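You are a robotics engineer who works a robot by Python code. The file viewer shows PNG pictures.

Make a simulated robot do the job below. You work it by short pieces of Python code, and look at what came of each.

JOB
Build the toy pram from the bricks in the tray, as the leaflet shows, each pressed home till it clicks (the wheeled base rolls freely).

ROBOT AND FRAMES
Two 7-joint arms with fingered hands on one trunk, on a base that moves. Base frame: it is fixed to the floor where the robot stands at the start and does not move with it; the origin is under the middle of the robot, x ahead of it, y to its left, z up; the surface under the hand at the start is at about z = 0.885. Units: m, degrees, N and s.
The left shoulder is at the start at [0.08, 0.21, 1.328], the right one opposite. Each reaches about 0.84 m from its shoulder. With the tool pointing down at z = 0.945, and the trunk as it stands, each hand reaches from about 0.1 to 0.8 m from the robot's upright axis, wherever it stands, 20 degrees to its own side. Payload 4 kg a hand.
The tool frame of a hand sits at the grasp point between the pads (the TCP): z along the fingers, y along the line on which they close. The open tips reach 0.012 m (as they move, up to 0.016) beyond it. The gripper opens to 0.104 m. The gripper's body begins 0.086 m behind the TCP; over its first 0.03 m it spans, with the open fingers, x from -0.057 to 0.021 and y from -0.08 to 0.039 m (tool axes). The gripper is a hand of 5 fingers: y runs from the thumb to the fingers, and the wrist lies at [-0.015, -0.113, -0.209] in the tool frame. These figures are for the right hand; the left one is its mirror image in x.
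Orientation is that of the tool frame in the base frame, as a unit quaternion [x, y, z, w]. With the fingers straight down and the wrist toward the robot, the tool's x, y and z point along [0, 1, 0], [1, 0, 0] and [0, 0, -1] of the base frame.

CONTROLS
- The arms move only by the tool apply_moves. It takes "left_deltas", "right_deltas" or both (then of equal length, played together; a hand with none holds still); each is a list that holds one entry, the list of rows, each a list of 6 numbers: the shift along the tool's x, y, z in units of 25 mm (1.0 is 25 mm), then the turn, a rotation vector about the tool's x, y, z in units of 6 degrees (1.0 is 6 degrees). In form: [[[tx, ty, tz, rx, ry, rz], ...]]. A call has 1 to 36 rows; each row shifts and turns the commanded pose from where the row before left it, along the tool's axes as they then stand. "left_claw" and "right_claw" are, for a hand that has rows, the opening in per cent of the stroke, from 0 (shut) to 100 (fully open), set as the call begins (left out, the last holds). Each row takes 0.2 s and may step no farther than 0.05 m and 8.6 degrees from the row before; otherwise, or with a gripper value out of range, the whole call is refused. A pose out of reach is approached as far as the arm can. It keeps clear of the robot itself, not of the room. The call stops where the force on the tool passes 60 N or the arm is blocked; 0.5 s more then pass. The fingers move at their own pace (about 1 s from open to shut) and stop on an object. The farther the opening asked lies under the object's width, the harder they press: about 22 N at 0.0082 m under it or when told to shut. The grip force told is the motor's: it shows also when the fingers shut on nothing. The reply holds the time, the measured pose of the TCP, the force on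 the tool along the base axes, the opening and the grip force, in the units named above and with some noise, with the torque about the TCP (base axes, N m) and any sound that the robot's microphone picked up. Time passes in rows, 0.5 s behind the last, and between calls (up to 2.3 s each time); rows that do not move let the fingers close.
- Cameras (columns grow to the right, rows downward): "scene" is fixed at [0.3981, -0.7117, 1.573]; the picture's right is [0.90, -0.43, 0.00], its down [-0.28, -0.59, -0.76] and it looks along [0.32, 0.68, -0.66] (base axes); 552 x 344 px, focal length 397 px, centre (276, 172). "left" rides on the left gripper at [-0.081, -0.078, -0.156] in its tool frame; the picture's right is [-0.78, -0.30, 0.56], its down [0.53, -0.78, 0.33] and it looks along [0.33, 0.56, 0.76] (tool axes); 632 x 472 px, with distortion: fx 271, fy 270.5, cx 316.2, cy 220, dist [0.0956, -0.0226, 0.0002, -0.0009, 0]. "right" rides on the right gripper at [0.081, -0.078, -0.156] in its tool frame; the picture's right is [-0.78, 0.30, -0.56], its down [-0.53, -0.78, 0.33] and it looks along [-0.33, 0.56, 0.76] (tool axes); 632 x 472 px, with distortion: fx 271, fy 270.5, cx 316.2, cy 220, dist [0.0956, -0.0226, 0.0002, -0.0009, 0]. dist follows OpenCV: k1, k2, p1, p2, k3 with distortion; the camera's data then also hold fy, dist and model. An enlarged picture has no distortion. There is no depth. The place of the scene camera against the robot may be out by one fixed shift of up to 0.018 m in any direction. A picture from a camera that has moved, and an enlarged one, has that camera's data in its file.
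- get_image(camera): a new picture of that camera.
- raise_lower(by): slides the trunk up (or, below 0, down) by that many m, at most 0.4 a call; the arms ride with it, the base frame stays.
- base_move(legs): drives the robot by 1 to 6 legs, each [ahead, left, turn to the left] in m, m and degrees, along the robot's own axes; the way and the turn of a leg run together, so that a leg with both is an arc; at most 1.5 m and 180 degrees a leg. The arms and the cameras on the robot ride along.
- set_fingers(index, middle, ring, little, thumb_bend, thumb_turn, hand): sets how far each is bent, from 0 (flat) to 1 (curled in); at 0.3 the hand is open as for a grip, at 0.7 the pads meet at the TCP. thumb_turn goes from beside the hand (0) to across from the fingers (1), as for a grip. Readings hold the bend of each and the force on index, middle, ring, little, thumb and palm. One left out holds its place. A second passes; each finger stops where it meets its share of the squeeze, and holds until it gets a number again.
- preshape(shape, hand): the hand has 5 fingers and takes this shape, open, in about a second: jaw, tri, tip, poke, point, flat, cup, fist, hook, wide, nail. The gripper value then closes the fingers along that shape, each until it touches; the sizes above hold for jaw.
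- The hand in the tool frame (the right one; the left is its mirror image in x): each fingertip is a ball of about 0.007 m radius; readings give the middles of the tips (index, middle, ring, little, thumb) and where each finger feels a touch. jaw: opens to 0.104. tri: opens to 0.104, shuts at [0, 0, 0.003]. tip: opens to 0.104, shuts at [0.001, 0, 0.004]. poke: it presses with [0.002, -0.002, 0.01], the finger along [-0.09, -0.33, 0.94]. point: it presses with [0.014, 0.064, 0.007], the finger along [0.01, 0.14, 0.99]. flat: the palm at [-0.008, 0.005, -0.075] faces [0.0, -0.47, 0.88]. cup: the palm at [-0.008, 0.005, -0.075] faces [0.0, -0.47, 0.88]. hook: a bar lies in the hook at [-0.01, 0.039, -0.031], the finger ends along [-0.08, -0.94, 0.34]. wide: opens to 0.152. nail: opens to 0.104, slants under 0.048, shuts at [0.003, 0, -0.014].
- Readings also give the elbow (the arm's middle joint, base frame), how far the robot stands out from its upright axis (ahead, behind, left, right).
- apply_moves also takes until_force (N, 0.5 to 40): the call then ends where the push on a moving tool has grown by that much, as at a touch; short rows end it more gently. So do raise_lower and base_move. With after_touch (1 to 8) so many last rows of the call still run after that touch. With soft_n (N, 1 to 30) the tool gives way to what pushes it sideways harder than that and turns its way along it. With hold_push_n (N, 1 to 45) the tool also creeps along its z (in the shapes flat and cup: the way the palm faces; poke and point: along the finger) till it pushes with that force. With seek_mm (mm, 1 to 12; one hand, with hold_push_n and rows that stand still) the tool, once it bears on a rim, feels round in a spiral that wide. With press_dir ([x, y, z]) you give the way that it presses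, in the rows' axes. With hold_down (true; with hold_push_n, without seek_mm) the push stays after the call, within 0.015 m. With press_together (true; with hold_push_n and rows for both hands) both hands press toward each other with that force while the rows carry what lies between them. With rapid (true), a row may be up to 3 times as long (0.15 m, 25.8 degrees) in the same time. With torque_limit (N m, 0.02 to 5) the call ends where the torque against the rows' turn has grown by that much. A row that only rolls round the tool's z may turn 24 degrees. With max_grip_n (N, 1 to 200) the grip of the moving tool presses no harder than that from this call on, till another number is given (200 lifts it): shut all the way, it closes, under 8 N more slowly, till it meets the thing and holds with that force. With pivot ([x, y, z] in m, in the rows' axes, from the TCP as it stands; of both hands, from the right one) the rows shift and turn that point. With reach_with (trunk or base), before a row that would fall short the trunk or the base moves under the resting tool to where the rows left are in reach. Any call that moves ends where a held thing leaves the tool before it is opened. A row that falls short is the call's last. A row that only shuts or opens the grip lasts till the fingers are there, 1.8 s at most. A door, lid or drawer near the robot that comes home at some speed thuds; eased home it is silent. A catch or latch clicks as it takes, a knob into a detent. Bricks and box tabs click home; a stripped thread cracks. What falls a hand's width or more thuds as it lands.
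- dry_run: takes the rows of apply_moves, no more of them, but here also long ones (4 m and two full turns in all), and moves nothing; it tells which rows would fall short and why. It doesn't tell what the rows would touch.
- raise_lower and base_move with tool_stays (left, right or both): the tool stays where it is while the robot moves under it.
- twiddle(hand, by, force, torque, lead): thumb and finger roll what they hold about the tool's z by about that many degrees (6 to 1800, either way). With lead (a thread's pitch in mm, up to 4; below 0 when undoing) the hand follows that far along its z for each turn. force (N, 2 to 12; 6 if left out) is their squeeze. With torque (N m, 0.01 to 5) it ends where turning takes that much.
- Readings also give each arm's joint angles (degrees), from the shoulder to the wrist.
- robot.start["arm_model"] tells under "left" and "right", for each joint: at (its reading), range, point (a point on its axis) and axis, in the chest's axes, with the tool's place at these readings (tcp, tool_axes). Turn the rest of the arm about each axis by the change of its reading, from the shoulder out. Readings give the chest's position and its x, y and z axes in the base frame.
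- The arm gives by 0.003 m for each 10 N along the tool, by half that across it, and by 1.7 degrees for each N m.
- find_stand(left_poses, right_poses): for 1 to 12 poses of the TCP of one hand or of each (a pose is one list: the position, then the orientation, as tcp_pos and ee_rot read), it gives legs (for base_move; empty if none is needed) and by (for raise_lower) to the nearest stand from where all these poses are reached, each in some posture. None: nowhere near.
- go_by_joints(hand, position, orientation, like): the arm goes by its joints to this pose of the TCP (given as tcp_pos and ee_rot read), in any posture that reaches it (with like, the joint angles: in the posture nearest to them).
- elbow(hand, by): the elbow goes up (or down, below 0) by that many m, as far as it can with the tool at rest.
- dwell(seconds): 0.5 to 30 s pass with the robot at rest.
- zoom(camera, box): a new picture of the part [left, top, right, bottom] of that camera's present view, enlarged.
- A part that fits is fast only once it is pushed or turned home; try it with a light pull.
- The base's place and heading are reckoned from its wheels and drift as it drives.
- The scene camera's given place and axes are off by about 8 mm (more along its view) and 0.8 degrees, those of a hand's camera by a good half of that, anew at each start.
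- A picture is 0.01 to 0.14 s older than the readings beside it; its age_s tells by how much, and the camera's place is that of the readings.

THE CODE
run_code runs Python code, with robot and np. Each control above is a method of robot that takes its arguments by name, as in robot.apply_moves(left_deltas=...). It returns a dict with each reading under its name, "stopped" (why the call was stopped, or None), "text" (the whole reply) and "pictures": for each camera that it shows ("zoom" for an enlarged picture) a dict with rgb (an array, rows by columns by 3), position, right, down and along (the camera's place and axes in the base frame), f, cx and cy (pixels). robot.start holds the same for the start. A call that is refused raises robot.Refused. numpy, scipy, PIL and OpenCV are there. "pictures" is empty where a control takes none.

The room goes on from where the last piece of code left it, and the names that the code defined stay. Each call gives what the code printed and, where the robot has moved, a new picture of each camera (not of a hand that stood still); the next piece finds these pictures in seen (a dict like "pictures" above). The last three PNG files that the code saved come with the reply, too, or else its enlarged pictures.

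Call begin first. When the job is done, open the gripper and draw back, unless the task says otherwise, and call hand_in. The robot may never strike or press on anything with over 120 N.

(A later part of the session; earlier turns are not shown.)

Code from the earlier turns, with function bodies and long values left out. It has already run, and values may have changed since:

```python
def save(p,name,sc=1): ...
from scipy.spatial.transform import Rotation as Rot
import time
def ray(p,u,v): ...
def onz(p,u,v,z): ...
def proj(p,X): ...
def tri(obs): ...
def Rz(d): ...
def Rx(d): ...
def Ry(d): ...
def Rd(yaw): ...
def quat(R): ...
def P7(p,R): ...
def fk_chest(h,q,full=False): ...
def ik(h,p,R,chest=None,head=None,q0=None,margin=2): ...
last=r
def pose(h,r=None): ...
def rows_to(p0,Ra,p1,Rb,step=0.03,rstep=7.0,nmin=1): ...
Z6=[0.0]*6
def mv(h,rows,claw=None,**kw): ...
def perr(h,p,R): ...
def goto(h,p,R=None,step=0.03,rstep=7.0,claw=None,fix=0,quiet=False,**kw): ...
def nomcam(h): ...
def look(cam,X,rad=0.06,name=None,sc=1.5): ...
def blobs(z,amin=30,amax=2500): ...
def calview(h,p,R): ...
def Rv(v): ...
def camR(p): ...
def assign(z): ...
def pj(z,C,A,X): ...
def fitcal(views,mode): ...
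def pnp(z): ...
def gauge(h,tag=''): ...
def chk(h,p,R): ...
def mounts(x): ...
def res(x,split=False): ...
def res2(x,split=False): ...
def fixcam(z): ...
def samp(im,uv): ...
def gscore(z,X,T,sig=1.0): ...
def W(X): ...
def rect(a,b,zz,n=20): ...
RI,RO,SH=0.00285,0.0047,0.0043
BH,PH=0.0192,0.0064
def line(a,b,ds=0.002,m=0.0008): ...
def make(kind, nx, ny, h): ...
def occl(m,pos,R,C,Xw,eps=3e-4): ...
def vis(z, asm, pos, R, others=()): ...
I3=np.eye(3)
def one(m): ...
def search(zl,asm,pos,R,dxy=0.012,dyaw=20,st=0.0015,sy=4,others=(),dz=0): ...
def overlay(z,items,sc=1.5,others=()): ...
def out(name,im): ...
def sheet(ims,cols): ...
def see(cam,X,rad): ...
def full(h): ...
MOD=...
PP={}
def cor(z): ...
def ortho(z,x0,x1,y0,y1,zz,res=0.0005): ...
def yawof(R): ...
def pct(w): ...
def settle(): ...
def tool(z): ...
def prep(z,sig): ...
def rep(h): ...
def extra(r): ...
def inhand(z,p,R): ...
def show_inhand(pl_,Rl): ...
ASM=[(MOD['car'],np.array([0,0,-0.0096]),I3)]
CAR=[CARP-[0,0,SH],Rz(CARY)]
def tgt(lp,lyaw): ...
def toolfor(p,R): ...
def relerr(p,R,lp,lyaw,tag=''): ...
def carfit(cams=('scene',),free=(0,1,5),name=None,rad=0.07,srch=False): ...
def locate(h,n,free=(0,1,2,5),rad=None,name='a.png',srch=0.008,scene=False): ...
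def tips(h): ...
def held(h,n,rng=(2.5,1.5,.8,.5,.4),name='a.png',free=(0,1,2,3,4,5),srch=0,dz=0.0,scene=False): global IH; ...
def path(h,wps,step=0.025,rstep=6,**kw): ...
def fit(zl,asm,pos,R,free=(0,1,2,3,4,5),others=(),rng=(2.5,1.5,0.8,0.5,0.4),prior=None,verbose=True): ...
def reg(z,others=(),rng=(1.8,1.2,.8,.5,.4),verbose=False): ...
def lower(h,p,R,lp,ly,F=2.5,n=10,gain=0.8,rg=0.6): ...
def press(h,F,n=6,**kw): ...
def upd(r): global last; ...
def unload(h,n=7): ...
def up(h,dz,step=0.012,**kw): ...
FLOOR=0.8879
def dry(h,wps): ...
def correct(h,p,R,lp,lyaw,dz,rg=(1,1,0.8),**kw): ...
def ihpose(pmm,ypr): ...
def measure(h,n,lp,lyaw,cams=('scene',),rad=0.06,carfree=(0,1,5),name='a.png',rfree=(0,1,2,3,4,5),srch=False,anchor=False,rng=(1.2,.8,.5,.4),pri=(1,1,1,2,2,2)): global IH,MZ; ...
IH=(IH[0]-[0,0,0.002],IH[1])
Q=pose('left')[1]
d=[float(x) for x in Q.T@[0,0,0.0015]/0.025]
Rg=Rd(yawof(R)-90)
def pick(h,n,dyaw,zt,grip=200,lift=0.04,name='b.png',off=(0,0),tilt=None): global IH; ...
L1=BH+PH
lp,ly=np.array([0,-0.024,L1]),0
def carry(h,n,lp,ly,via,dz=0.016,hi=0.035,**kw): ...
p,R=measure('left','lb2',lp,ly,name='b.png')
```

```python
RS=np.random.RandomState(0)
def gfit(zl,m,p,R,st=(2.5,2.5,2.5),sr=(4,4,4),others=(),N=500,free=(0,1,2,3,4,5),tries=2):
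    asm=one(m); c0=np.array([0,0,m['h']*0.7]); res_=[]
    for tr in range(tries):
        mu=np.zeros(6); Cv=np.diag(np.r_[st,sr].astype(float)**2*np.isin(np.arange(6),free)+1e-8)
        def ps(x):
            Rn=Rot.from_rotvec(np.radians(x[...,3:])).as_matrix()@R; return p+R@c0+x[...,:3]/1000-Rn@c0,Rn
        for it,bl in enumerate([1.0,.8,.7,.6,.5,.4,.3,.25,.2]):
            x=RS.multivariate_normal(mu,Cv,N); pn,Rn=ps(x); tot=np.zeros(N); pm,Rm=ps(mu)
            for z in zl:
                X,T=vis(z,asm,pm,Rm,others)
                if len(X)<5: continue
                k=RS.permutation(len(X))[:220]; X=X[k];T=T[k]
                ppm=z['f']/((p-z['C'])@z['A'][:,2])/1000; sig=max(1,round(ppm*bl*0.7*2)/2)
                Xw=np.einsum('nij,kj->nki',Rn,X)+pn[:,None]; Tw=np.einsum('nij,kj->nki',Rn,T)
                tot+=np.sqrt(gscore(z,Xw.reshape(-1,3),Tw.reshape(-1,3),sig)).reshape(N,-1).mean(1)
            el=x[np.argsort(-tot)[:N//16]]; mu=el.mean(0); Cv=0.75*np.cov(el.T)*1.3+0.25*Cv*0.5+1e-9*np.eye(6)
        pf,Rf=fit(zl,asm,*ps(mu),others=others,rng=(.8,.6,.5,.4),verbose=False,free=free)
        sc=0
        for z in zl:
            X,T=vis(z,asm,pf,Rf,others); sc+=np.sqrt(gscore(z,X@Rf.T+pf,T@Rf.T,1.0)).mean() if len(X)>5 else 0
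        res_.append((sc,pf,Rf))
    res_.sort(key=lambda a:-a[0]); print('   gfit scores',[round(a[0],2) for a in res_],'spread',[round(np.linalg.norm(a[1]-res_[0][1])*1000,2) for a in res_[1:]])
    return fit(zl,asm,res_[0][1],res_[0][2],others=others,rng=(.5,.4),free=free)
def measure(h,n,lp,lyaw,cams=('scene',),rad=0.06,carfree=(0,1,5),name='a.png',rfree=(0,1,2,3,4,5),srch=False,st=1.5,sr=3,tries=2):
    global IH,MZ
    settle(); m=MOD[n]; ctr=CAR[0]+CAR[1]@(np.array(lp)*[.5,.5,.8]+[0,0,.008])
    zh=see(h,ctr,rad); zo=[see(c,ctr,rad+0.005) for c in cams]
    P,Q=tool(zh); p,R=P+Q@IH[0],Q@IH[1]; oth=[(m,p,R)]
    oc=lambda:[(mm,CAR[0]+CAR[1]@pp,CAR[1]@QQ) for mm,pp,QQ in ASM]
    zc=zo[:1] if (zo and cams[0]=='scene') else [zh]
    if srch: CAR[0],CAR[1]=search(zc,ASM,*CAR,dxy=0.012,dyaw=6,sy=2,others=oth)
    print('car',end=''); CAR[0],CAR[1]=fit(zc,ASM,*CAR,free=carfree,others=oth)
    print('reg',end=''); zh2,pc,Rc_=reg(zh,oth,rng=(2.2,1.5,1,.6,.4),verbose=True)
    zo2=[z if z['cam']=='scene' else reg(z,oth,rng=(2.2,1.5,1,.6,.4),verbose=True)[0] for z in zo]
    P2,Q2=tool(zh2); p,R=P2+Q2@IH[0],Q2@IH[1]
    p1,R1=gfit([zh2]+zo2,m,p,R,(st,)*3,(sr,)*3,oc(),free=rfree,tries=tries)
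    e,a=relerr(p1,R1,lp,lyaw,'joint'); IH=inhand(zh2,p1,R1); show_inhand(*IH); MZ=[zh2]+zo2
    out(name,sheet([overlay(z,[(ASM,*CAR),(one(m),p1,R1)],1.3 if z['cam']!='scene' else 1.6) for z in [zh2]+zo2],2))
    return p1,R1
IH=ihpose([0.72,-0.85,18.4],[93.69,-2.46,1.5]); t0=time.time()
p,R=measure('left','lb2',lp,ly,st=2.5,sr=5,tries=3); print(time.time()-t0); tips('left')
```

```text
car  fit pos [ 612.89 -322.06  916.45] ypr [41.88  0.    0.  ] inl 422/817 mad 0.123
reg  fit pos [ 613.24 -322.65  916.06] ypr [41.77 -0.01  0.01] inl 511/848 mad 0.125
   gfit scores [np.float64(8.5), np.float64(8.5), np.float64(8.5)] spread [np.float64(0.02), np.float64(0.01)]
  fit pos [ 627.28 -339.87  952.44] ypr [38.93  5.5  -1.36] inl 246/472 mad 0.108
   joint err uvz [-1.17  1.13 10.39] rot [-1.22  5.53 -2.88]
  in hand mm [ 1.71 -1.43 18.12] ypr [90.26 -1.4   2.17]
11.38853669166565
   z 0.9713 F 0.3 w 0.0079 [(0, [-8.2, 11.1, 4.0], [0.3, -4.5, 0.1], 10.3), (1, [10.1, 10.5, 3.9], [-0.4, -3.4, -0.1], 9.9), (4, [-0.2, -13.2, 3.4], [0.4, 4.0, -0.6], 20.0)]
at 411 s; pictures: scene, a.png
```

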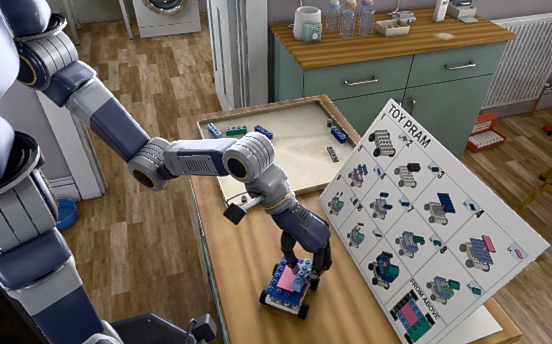

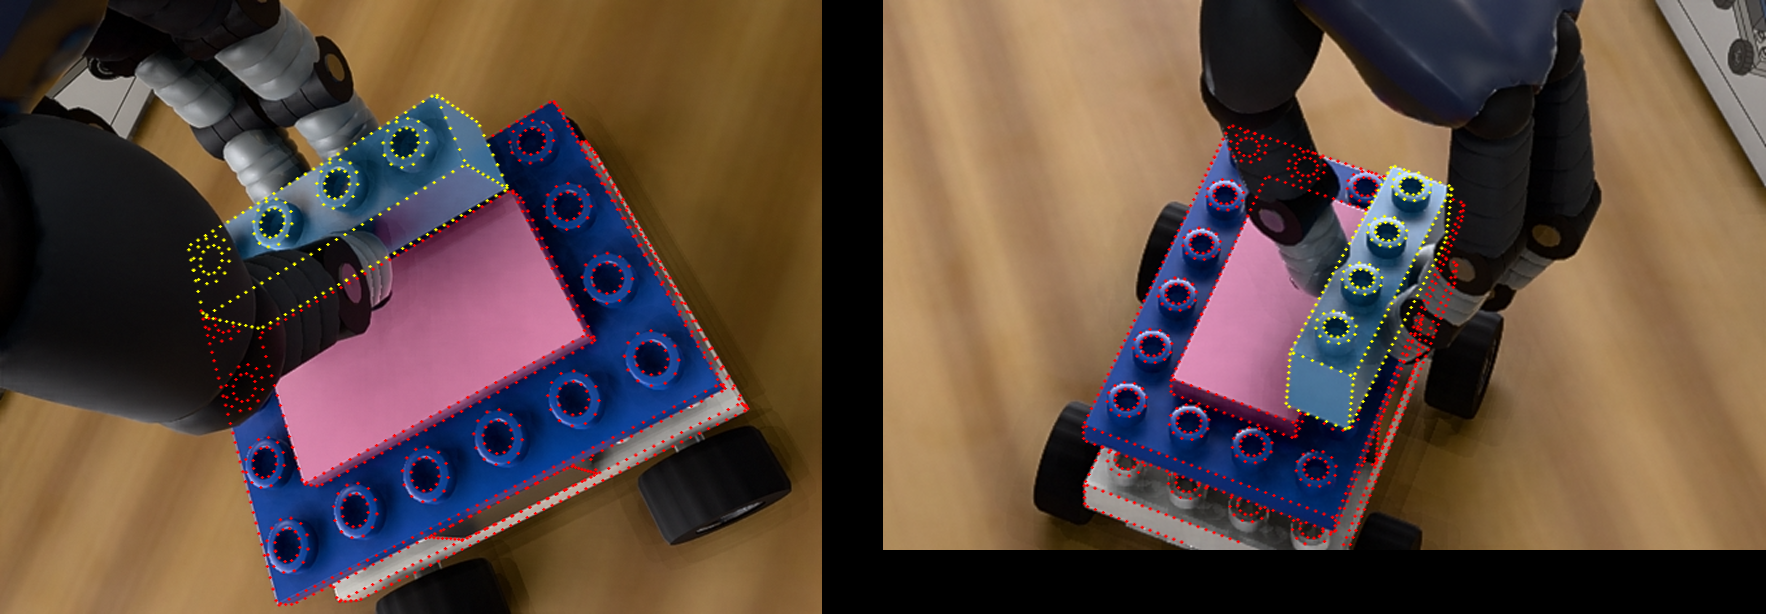

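```python
correct('left',p,R,lp+[0,-0.0004,0],ly,0.0085,rg=(1,1,.9)); p,R=measure('left','lb2',lp,ly)
```

```text
move [ 0.87 -1.82 -1.94] [ 4.6  -3.3   2.59]
car  fit pos [ 612.9  -322.07  916.45] ypr [41.85  0.    0.  ] inl 411/818 mad 0.138
reg  fit pos [ 613.47 -322.33  916.06] ypr [41.79  0.01  0.03] inl 549/842 mad 0.122
   gfit scores [np.float64(8.48), np.float64(8.48)] spread [np.float64(0.01)]
  fit pos [ 628.36 -340.02  950.11] ypr [41.68  0.04  0.15] inl 257/474 mad 0.102
   joint err uvz [-0.46  0.32  8.06] rot [ 0.15  0.04 -0.17]
  in hand mm [ 1.69 -1.49 18.02] ypr [90.33 -1.42  2.06]
at 412 s; pictures: scene, left, a.png
```

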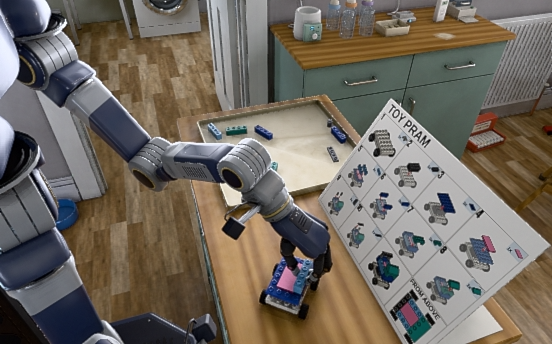

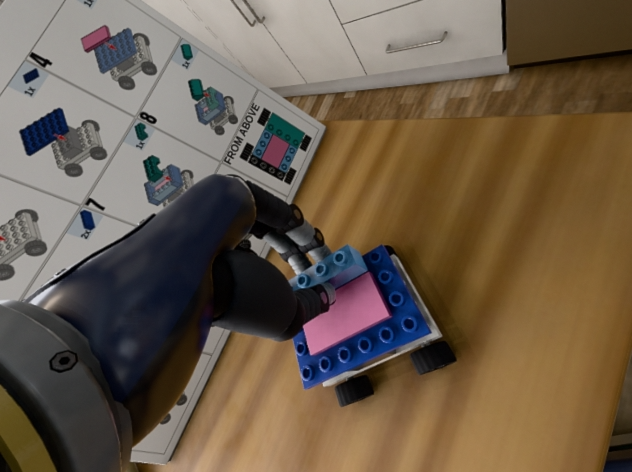

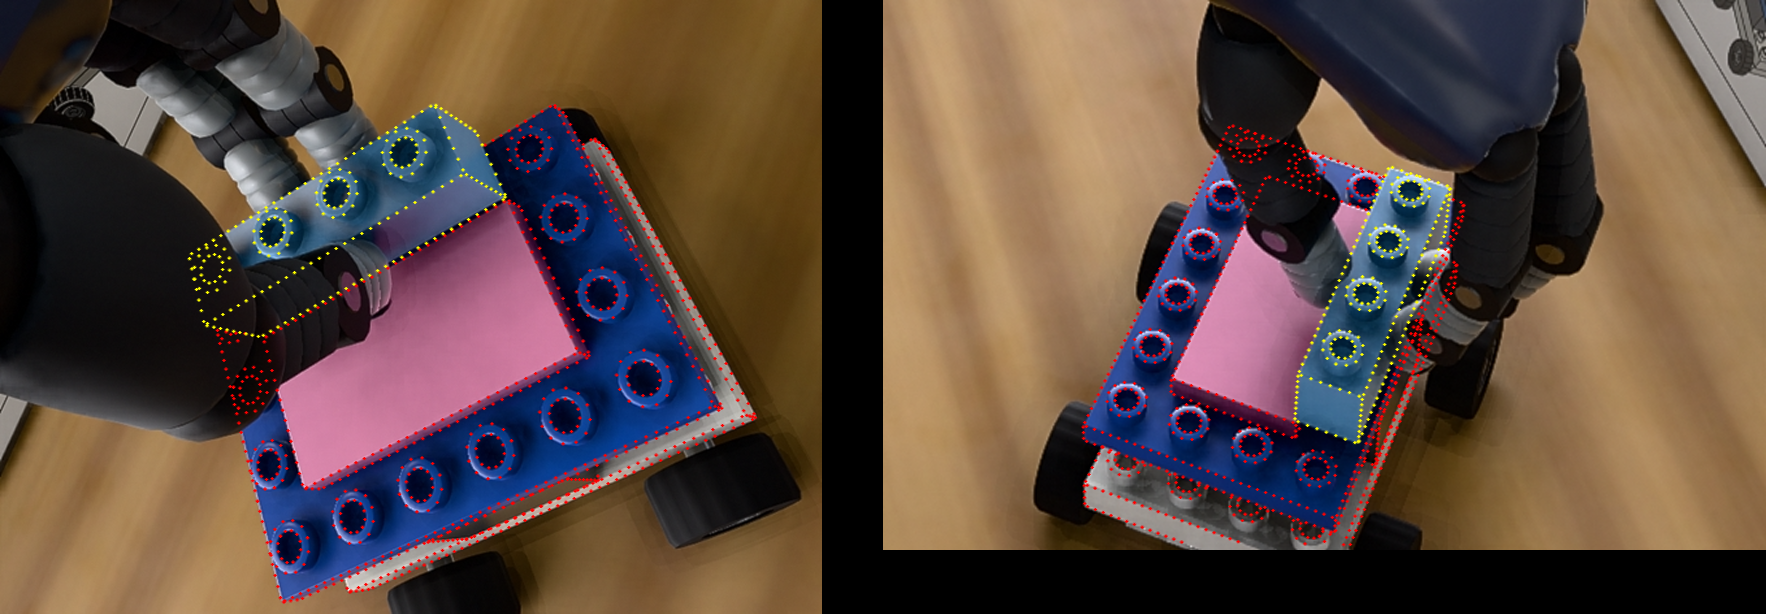

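```python
lower('left',p,R,lp+[0,-0.0005,0],ly,gain=1); p,R=measure('left','lb2',lp,ly,st=1,sr=2); tips('left')
```

```text
STOPPED stopped in row 8 (left hand): the force on the tool changed by as much as was asked; the commanded pose now lies on the row's line, as far along as the tool got
car  fit pos [ 613.5  -322.23  916.45] ypr [41.73  0.    0.  ] inl 431/831 mad 0.119
reg  fit pos [ 613.93 -322.32  915.9 ] ypr [41.66  0.01  0.02] inl 548/843 mad 0.118
   gfit scores [np.float64(8.54), np.float64(8.54)] spread [np.float64(0.01)]
  fit pos [ 629.46 -339.95  945.41] ypr [41.7  -0.14  0.24] inl 271/442 mad 0.087
   joint err uvz [0.11 0.16 3.36] rot [ 0.24 -0.14 -0.04]
  in hand mm [ 2.09 -1.74 17.92] ypr [90.3  -1.56  2.15]
   z 0.963 F -0.5 w 0.0087 [(0, [-8.2, 11.1, 4.0], [-0.1, -3.4, 0.2], 10.8), (1, [10.1, 10.5, 3.9], [0.2, -4.2, -0.2], 9.6), (4, [0.7, -13.6, 2.9], [0.2, 4.3, 0.7], 20.6)]
at 415 s; pictures: scene, left, a.png
```

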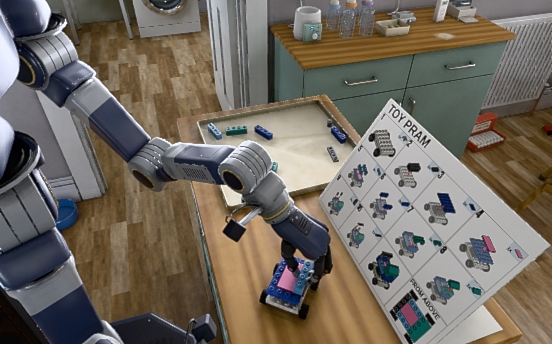

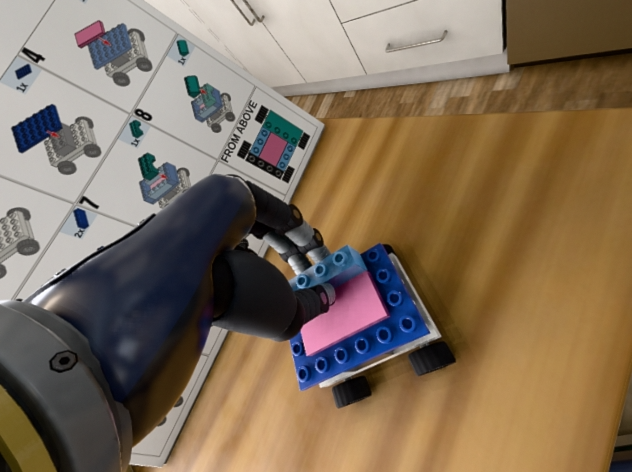

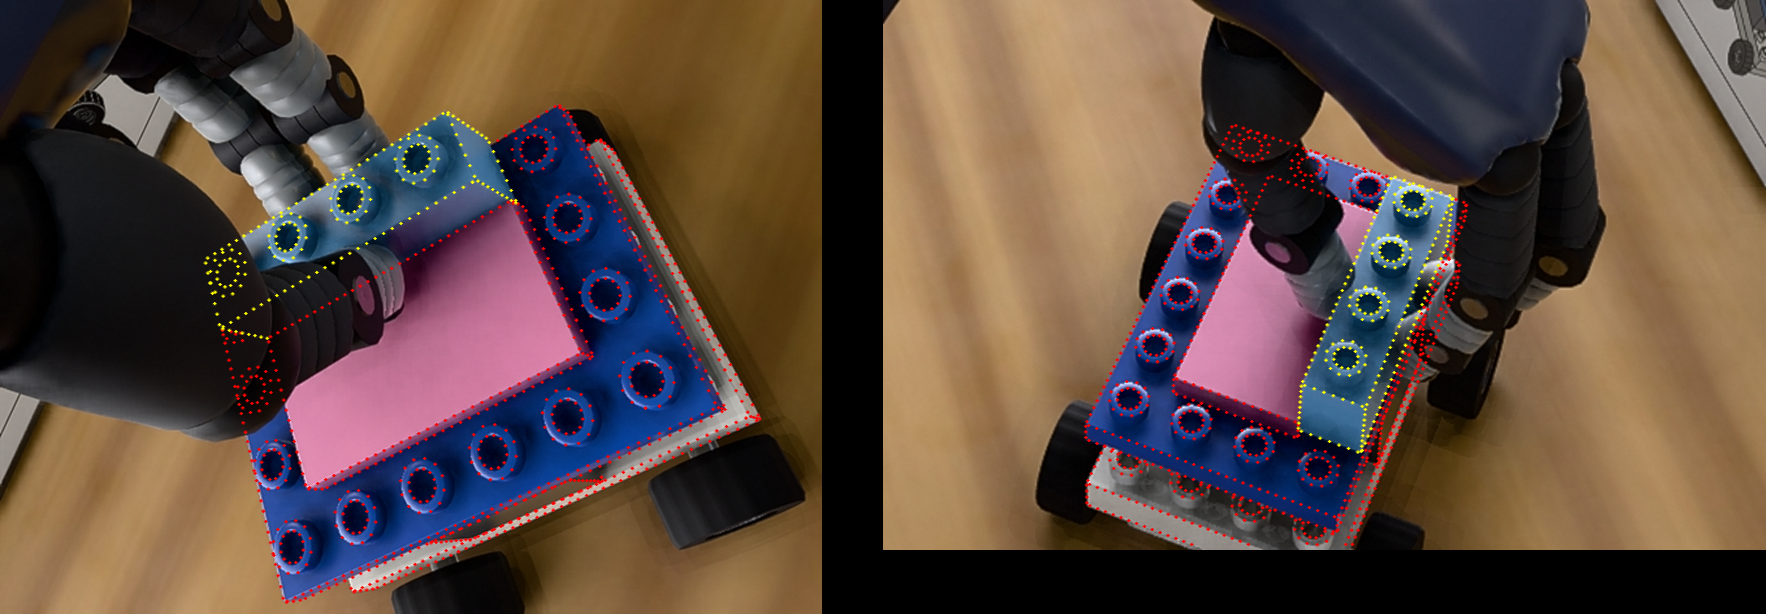

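```python
for F in [7,12,16]:
    c=press('left',F); tips('left')
    if c: break
p,R=measure('left','lb2',lp,ly,st=1.2,sr=2)
```

```text
left tcp [0.6278, -0.3435, 0.9612] F [-2.3, 2.1, 6.9] mF [-1.19, 1.34, 5.53] M [0.02, 0.04, -0.04] w 0.0091 grip 21.7 ff [10.8, 9.8, 0.0, 0.0, 23.0, 0.1] tips [[-8.2, 11.1, 4.0], [10.1, 10.5, 3.9], [0.7, -13.6, 2.9]]
   z 0.9612 F 6.9 w 0.0091 [(0, [-8.2, 11.1, 4.0], [-0.1, -5.3, -0.1], 10.8), (1, [10.1, 10.5, 3.9], [0.3, -4.0, -0.8], 9.8), (4, [0.7, -13.6, 2.9], [-0.3, 4.6, 0.6], 23.0)]
left tcp [0.6293, -0.3437, 0.9603] F [-2.8, 3.1, 11.2] mF [-2.52, 2.14, 10.85] M [0.07, 0.05, 0.0] w 0.0092 grip 22.1 ff [10.8, 9.7, 0.0, 0.1, 26.0, 0.0] tips [[-8.4, 10.2, 4.4], [10.1, 10.4, 2.7], [0.7, -13.6, 2.9]]
   z 0.9603 F 11.2 w 0.0092 [(0, [-8.4, 10.2, 4.4], [-0.2, -4.2, -1.2], 10.8), (1, [10.1, 10.4, 2.7], [-0.4, -4.0, 0.1], 9.7), (4, [0.7, -13.6, 2.9], [-0.9, 3.6, 1.5], 26.0)]
left tcp [0.6292, -0.3438, 0.9602] F [-2.8, 3.4, 14.9] mF [-2.75, 3.07, 15.02] M [0.11, 0.1, 0.01] w 0.0092 grip 22.1 ff [10.9, 10.5, 0.0, 0.1, 30.4, 0.1] tips [[-8.1, 11.3, 4.7], [8.8, 10.9, 4.2], [0.7, -13.6, 2.9]]
   z 0.9602 F 14.9 w 0.0092 [(0, [-8.1, 11.3, 4.7], [-0.4, -5.5, -2.0], 10.9), (1, [8.8, 10.9, 4.2], [0.6, -4.8, -1.1], 10.5), (4, [0.7, -13.6, 2.9], [-0.7, 1.5, 2.1], 30.4)]
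car  fit pos [ 612.01 -323.8   916.45] ypr [41.7  0.   0. ] inl 407/787 mad 0.121
reg  fit pos [ 612.12 -324.07  915.24] ypr [41.69  0.01  0.01] inl 530/845 mad 0.124
   gfit scores [np.float64(8.46), np.float64(8.46)] spread [np.float64(0.01)]
  fit pos [ 627.94 -341.55  944.5 ] ypr [41.64 -0.56  0.83] inl 265/442 mad 0.089
   joint err uvz [0.09 0.15 2.45] rot [ 0.83 -0.56 -0.06]
  in hand mm [ 1.07 -2.24 16.85] ypr [90.28 -2.1   3.16]
at 420 s; pictures: scene, a.png
```

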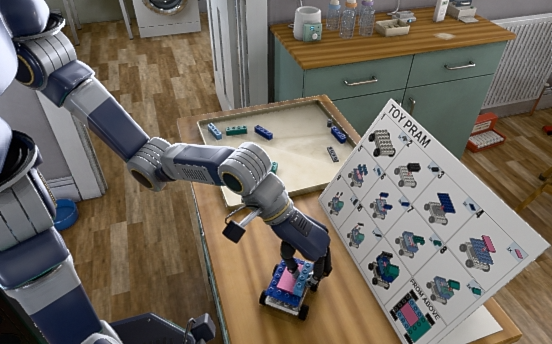

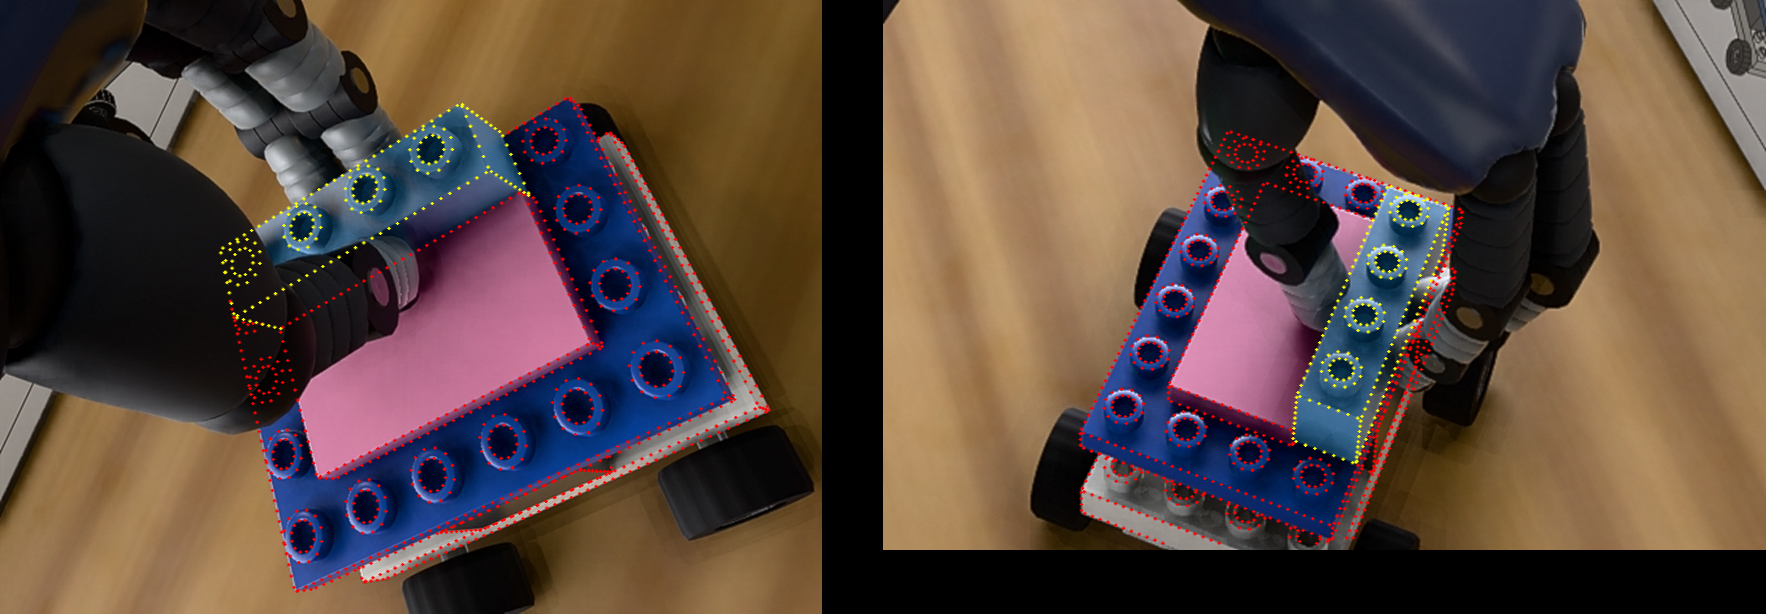

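```python
unload('left'); mv('left',[Z6]*3,claw=pct(0.024)); up('left',0.028); mv('left',[Z6]*4,claw=0); tips('left')
def partfit(n,lp,ly,cams,name='a.png',rad=0.06,st=1,sr=1.5,dz=0.0,free=(0,1,2,3,4,5),carfree=(0,1,5)):
    settle(); m=MOD[n]; p,R=tgt(lp,ly); p=p+[0,0,dz]; oth=[(m,p,R)]; ctr=CAR[0]+CAR[1]@(np.array(lp)*[.5,.5,.8]+[0,0,.008])
    zl=[see(c,ctr,rad) for c in cams]
    print('car',end=''); CAR[0],CAR[1]=fit(zl[:1],ASM,*CAR,free=carfree,others=oth); p,R=tgt(lp,ly); p=p+[0,0,dz]; oth=[(m,p,R)]
    zl=[z if z['cam']=='scene' else reg(z,oth,rng=(2.2,1.5,1,.6,.4))[0] for z in zl]
    oc=[(mm,CAR[0]+CAR[1]@pp,CAR[1]@QQ) for mm,pp,QQ in ASM]
    p,R=gfit(zl,m,p,R,(st,)*3,(sr,)*3,oc,free=free,tries=1); relerr(p,R,lp,ly)
    out(name,sheet([overlay(z,[(ASM,*CAR),(one(m),p,R)],1.3 if z['cam']!='scene' else 1.6) for z in zl],2))
    global MZ; MZ=zl
    return p,R
p,R=partfit('lb2',lp,ly,('scene','left'),dz=0.002,name='b.png')
Qp=Rd(yawof(CAR[1])-90); top=tgt(lp,ly)[0]+[0,0,BH+SH+0.002]
goto('left',top+[0,0,0.004]-Qp@[0,0.005,0.0123],Qp,step=0.008)
mv('left',[[0,0,0.04,0,0,0]]*9,until_force=2.5); press('left',3,4); tips('left')
P,Q=pose('left'); print([None if t is None else (CAR[1].T@(P+Q@t-CAR[0])*1000).round(1) for t in last['left_touch']])
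out('a.png',sheet([see('left',top,0.04)['rgb'],see('scene',top,0.04)['rgb']],2))
```

```text
left tcp [0.6288, -0.3427, 0.9622] F [-1.5, 1.4, 3.0] mF [-1.12, 1.53, 4.43] M [0.05, -0.01, 0.01] w 0.0084 grip 22.0 ff [9.9, 11.7, 0.1, 0.0, 22.7, 0.1] tips [[-9.2, 10.9, 4.3], [7.6, 9.8, 2.9], [-0.4, -14.6, 2.7]]
   z 0.9894 F 0.4 w 0.0 [(0, [-7.5, 2.4, 3.8], None, 0.0), (1, [10.1, -0.1, 1.8], None, 0.1), (4, [0.1, -1.9, 1.0], None, 0.0)]
car  fit pos [ 612.36 -323.49  916.45] ypr [41.73  0.    0.  ] inl 470/794 mad 0.116
   gfit scores [np.float64(7.39)] spread []
  fit pos [ 628.28 -341.36  944.45] ypr [41.22 -0.3   0.82] inl 219/442 mad 0.103
    err uvz [-0.02  0.06  2.4 ] rot [ 0.82 -0.3  -0.51]
left err mm [ 1.2 -0.7  1.2] deg [-0.35 -0.38 -0.15] F [0.5, 0.2, 0.1] elb [0.4545, -0.0047, 1.0427] q [-38.4, 50.3, -18.0, 68.6, 5.1, -80.3, 15.1]
STOPPED stopped in row 8 (left hand): the force on the tool changed by as much as was asked; the commanded pose now lies on the row's line, as far along as the tool got
left tcp [0.6256, -0.3382, 0.9791] F [0.0, 0.4, 3.5] mF [0.02, -0.11, 2.36] M [0.0, 0.01, 0.0] w 0.0 grip 22.0 ff [0.1, 0.1, 0.0, 0.0, 0.0, 0.1] tips [[-10.8, -1.2, 3.1], [9.3, -0.1, 2.3], [-1.9, 0.1, 1.0]]
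   z 0.9791 F 3.5 w 0.0 [(0, [-10.8, -1.2, 3.1], None, 0.1), (1, [9.3, -0.1, 2.3], None, 0.1), (4, [-1.9, 0.1, 1.0], None, 0.0)]
Traceback (most recent call last):
  File "code73", line 17, in <module>
    P,Q=pose('left'); print([None if t is None else (CAR[1].T@(P+Q@t-CAR[0])*1000).round(1) for t in last['left_touch']])
                                                                                                     ~~~~^^^^^^^^^^^^^^
KeyError: 'left_touch'
at 431 s; pictures: scene, left, b.png
```

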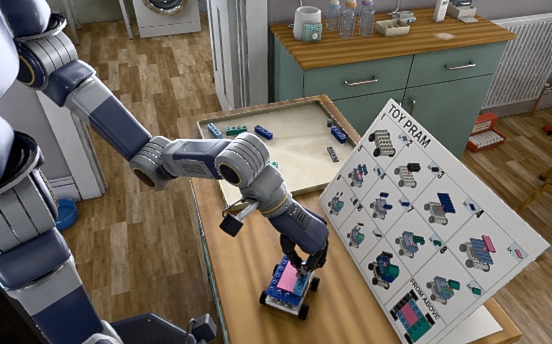

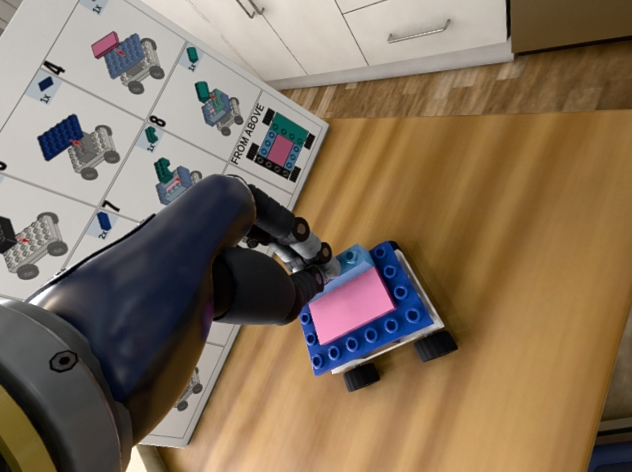

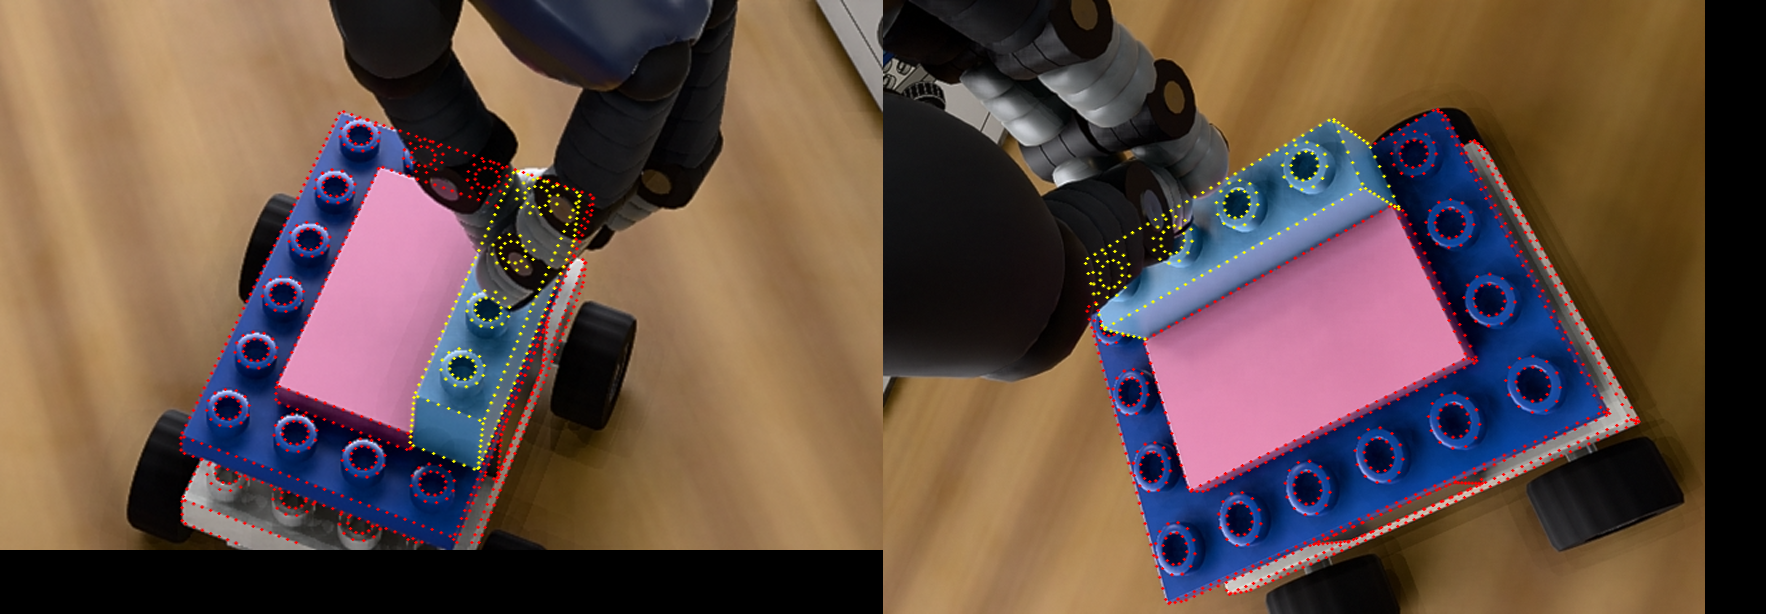

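```python
up('left',0.008,step=0.004); mv('left',[Z6]*3,claw=pct(0.02)); mv('left',[Z6]*3,claw=pct(0.011)); tips('left')
def touches(h):
    P,Q=pose(h); print('   touches uvz',[None if t is None else (CAR[1].T@(P+Q@t-CAR[0])*1000).round(1).tolist() for t in last.get(h+'_touch',[])])
carfit(); top=tgt(lp,ly)[0]+[0,0,BH+SH+0.0024]
goto('left',top+[0,0,0.004]-Qp@[0,0.0115,0.0123],Qp,step=0.008)
mv('left',[[0,0,0.04,0,0,0]]*9,until_force=2.5); press('left',3,4); tips('left'); touches('left')
out('a.png',sheet([see('left',top,0.04)['rgb'],see('scene',top,0.04)['rgb']],2))
```

```text
z 0.9857 F 0.2 w 0.0109 [(0, [-9.3, 11.6, 3.5], None, 0.0), (1, [9.4, 13.0, 3.8], None, 0.0), (4, [-0.2, -13.0, 2.3], None, 0.0)]
  fit pos [ 612.56 -323.19  916.45] ypr [41.76  0.    0.  ] inl 479/1034 mad 0.127
left err mm [0.4 0.8 0.8] deg [-0.04  0.11 -0.04] F [-0.4, -0.5, -0.5] elb [0.4503, -0.002, 1.0386] q [-38.2, 49.4, -18.0, 70.5, 5.2, -81.8, 15.2]
STOPPED stopped in row 6 (left hand): the force on the tool changed by as much as was asked; the commanded pose now lies on the row's line, as far along as the tool got
left tcp [0.6209, -0.3325, 0.9803] F [-0.1, 0.3, 2.8] mF [-0.14, 0.07, 2.38] M [-0.03, -0.02, 0.0] w 0.0121 grip 0.1 ff [2.9, 0.1, 0.1, 0.1, 0.0, 0.0] tips [[-9.3, 11.6, 3.5], [9.4, 11.5, 3.7], [-0.2, -13.0, 2.3]]
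   z 0.9803 F 2.8 w 0.0121 [(0, [-9.3, 11.6, 3.5], [4.9, 2.8, 8.2], 2.9), (1, [9.4, 11.5, 3.7], None, 0.1), (4, [-0.2, -13.0, 2.3], None, 0.0)]
   touches uvz [[-4.4, -27.0, 52.2], None, None, None, None]
at 438 s; pictures: scene, left, a.png
```

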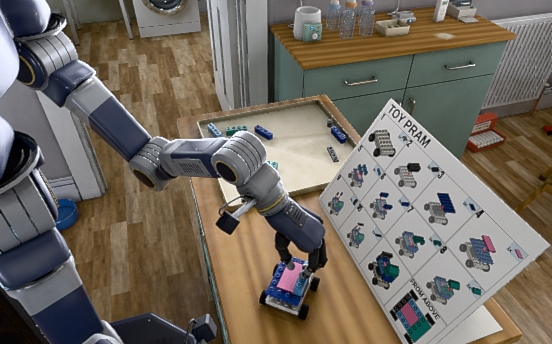

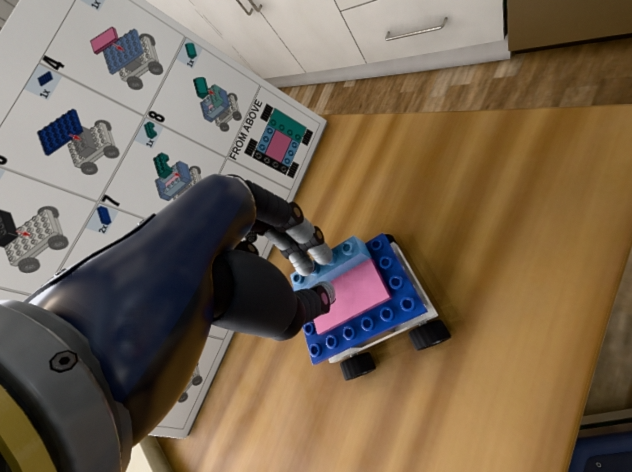

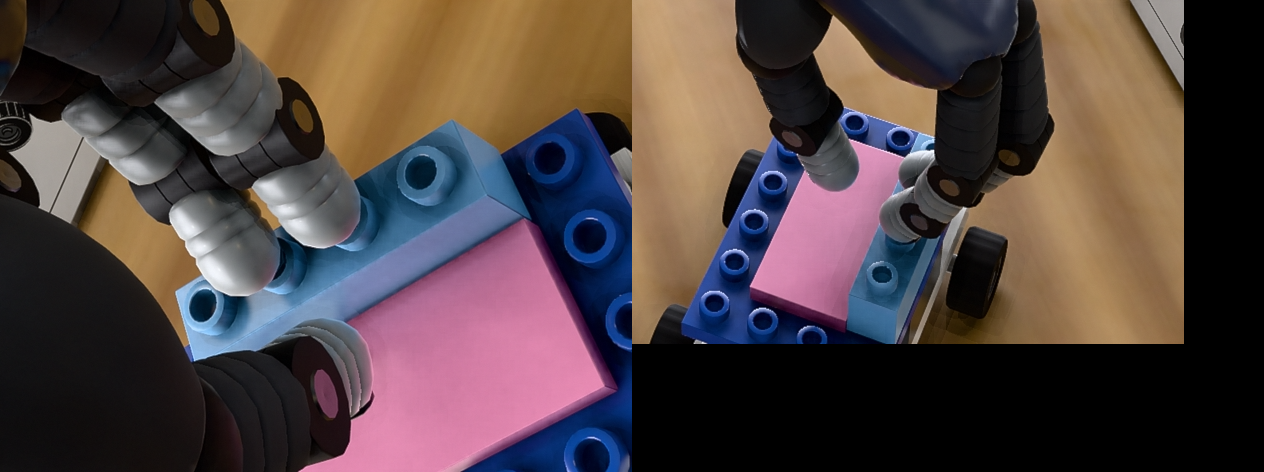

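```python
mv('left',[[0,0,-0.1,0,0,0],[0,-0.1,0,0,0,0]]); mv('left',[[0,0,0.04,0,0,0]]*6,until_force=2.5)
for F in [5,10,14,18]:
    c=press('left',F); tips('left'); touches('left')
    if c: break
```

```text
STOPPED stopped in row 4 (left hand): the force on the tool changed by as much as was asked; the commanded pose now lies on the row's line, as far along as the tool got
left tcp [0.6183, -0.333, 0.9805] F [-0.7, -0.8, 4.3] mF [0.01, -0.09, 4.37] M [-0.07, -0.02, 0.05] w 0.0121 grip 0.1 ff [4.3, 0.1, 0.0, 0.0, 0.1, 0.0] tips [[-8.9, 11.9, 4.4], [9.4, 11.5, 3.7], [-0.2, -13.0, 2.3]]
   z 0.9805 F 4.3 w 0.0121 [(0, [-8.9, 11.9, 4.4], [3.4, 2.0, 7.9], 4.3), (1, [9.4, 11.5, 3.7], None, 0.1), (4, [-0.2, -13.0, 2.3], None, 0.1)]
   touches uvz [[-7.8, -25.0, 51.8], None, None, None, None]
left tcp [0.6181, -0.332, 0.9797] F [-0.7, 1.1, 8.1] mF [-0.13, 0.51, 8.13] M [-0.12, -0.05, -0.02] w 0.0113 grip 0.1 ff [6.7, 1.6, 0.0, 0.0, 0.1, 0.1] tips [[-8.5, 12.1, 3.7], [8.5, 13.0, 4.1], [-0.2, -13.0, 2.3]]
   z 0.9797 F 8.1 w 0.0113 [(0, [-8.5, 12.1, 3.7], [3.1, 2.6, 7.9], 6.7), (1, [8.5, 13.0, 4.1], [0.8, -3.6, 7.3], 1.6), (4, [-0.2, -13.0, 2.3], None, 0.1)]
   touches uvz [[-7.2, -25.0, 51.7], [7.5, -19.7, 51.9], None, None, None]
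  **  445.3 heard: click
>> heard: click
left tcp [0.6193, -0.3318, 0.9775] F [-1.1, 0.4, 14.5] mF [-0.68, 0.42, 12.6] M [-0.2, -0.1, 0.02] w 0.0122 grip 0.0 ff [12.9, 1.4, 0.0, 0.0, 0.0, 0.0] tips [[-8.3, 11.2, 4.4], [9.3, 12.8, 3.9], [-0.2, -13.0, 2.3]]
   z 0.9775 F 14.5 w 0.0122 [(0, [-8.3, 11.2, 4.4], [1.3, 1.7, 7.4], 12.9), (1, [9.3, 12.8, 3.9], [1.3, -2.7, 8.1], 1.4), (4, [-0.2, -13.0, 2.3], None, 0.0)]
   touches uvz [[-7.8, -24.0, 49.5], [9.8, -21.2, 49.2], None, None, None]
at 445 s; pictures: scene
```

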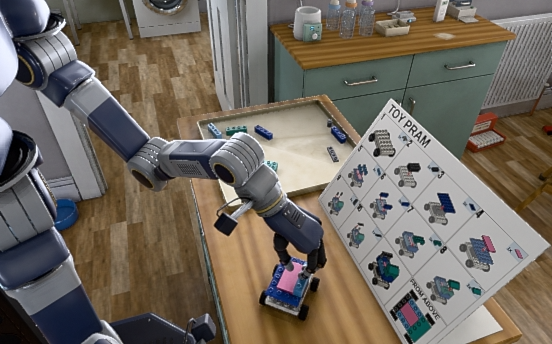

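```python
unload('left',4); up('left',0.03); touches('left'); goto('left',[0.64,-0.29,1.03],Rd(-48)); p,R=partfit('lb2',lp,ly,('scene','left'),name='b.png')
ASM.append((MOD['lb2'],lp.copy(),I3))
p,R=PP['lb1']; Rg=Rd(yawof(R)+90); chk('left',p+[0,0,0.02],Rg); chk('left',p+[0,0,0.07],Rg)
path('left',[([0.68,-0.1,1.0],Rd(-30)),([0.68,0.15,0.98],Rd(0)),(p+[0,0,0.06],Rg)],claw=pct(0.023)); p,R=locate('left','lb1',srch=0.008)
```

```text
left tcp [0.621, -0.3308, 0.9794] F [-0.3, -0.4, 2.3] mF [-0.42, 0.69, 5.85] M [-0.03, -0.03, 0.01] w 0.0119 grip 0.0 ff [2.3, 0.1, 0.0, 0.1, 0.0, 0.0] tips [[-9.4, 14.4, 5.5], [9.3, 12.8, 3.9], [-0.2, -13.0, 2.3]]
   touches uvz []
left err mm [-0.4  0.7 -0.9] deg [0.17 0.19 0.2 ] F [0.6, -0.1, -1.0] elb [0.4667, 0.0104, 1.0444] q [-33.6, 51.1, -15.9, 77.9, 7.6, -90.7, 10.6]
car  fit pos [ 612.61 -323.26  916.45] ypr [41.75  0.    0.  ] inl 573/795 mad 0.112
   gfit scores [np.float64(10.3)] spread []
  fit pos [ 628.55 -341.1   941.99] ypr [41.69  0.03  0.16] inl 364/440 mad 0.081
    err uvz [ 0.01  0.07 -0.06] rot [ 0.16  0.03 -0.06]
left res 0.0 q [ 10.   8.  23. 113.   8. -85. -17.] elb [0.321 0.143 0.948] wrist [0.543 0.255 1.118]
left res 0.0 q [ 11.  16.  22. 117.   6. -97. -17.] elb [0.362 0.146 0.954] wrist [0.543 0.255 1.168]
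left err [-1.5 -0.9 -0.3] [-0.6 -0.1  0.2] elb [0.3481, 0.1558, 0.9511] q [19.0, 13.0, 13.9, 116.9, 8.4, -94.1, -15.1] w 0.0231 0.0
  fit pos [657.79 255.46 886.41] ypr [-82.91   0.     0.  ] inl 155/237 mad 0.081
   moved by [ 0.3  1.3 -2.1]
  in hand mm [ 2.04  1.12 61.49] ypr [-90.06   0.53  -0.05]
at 455 s; pictures: scene, left, b.png, a.png
```

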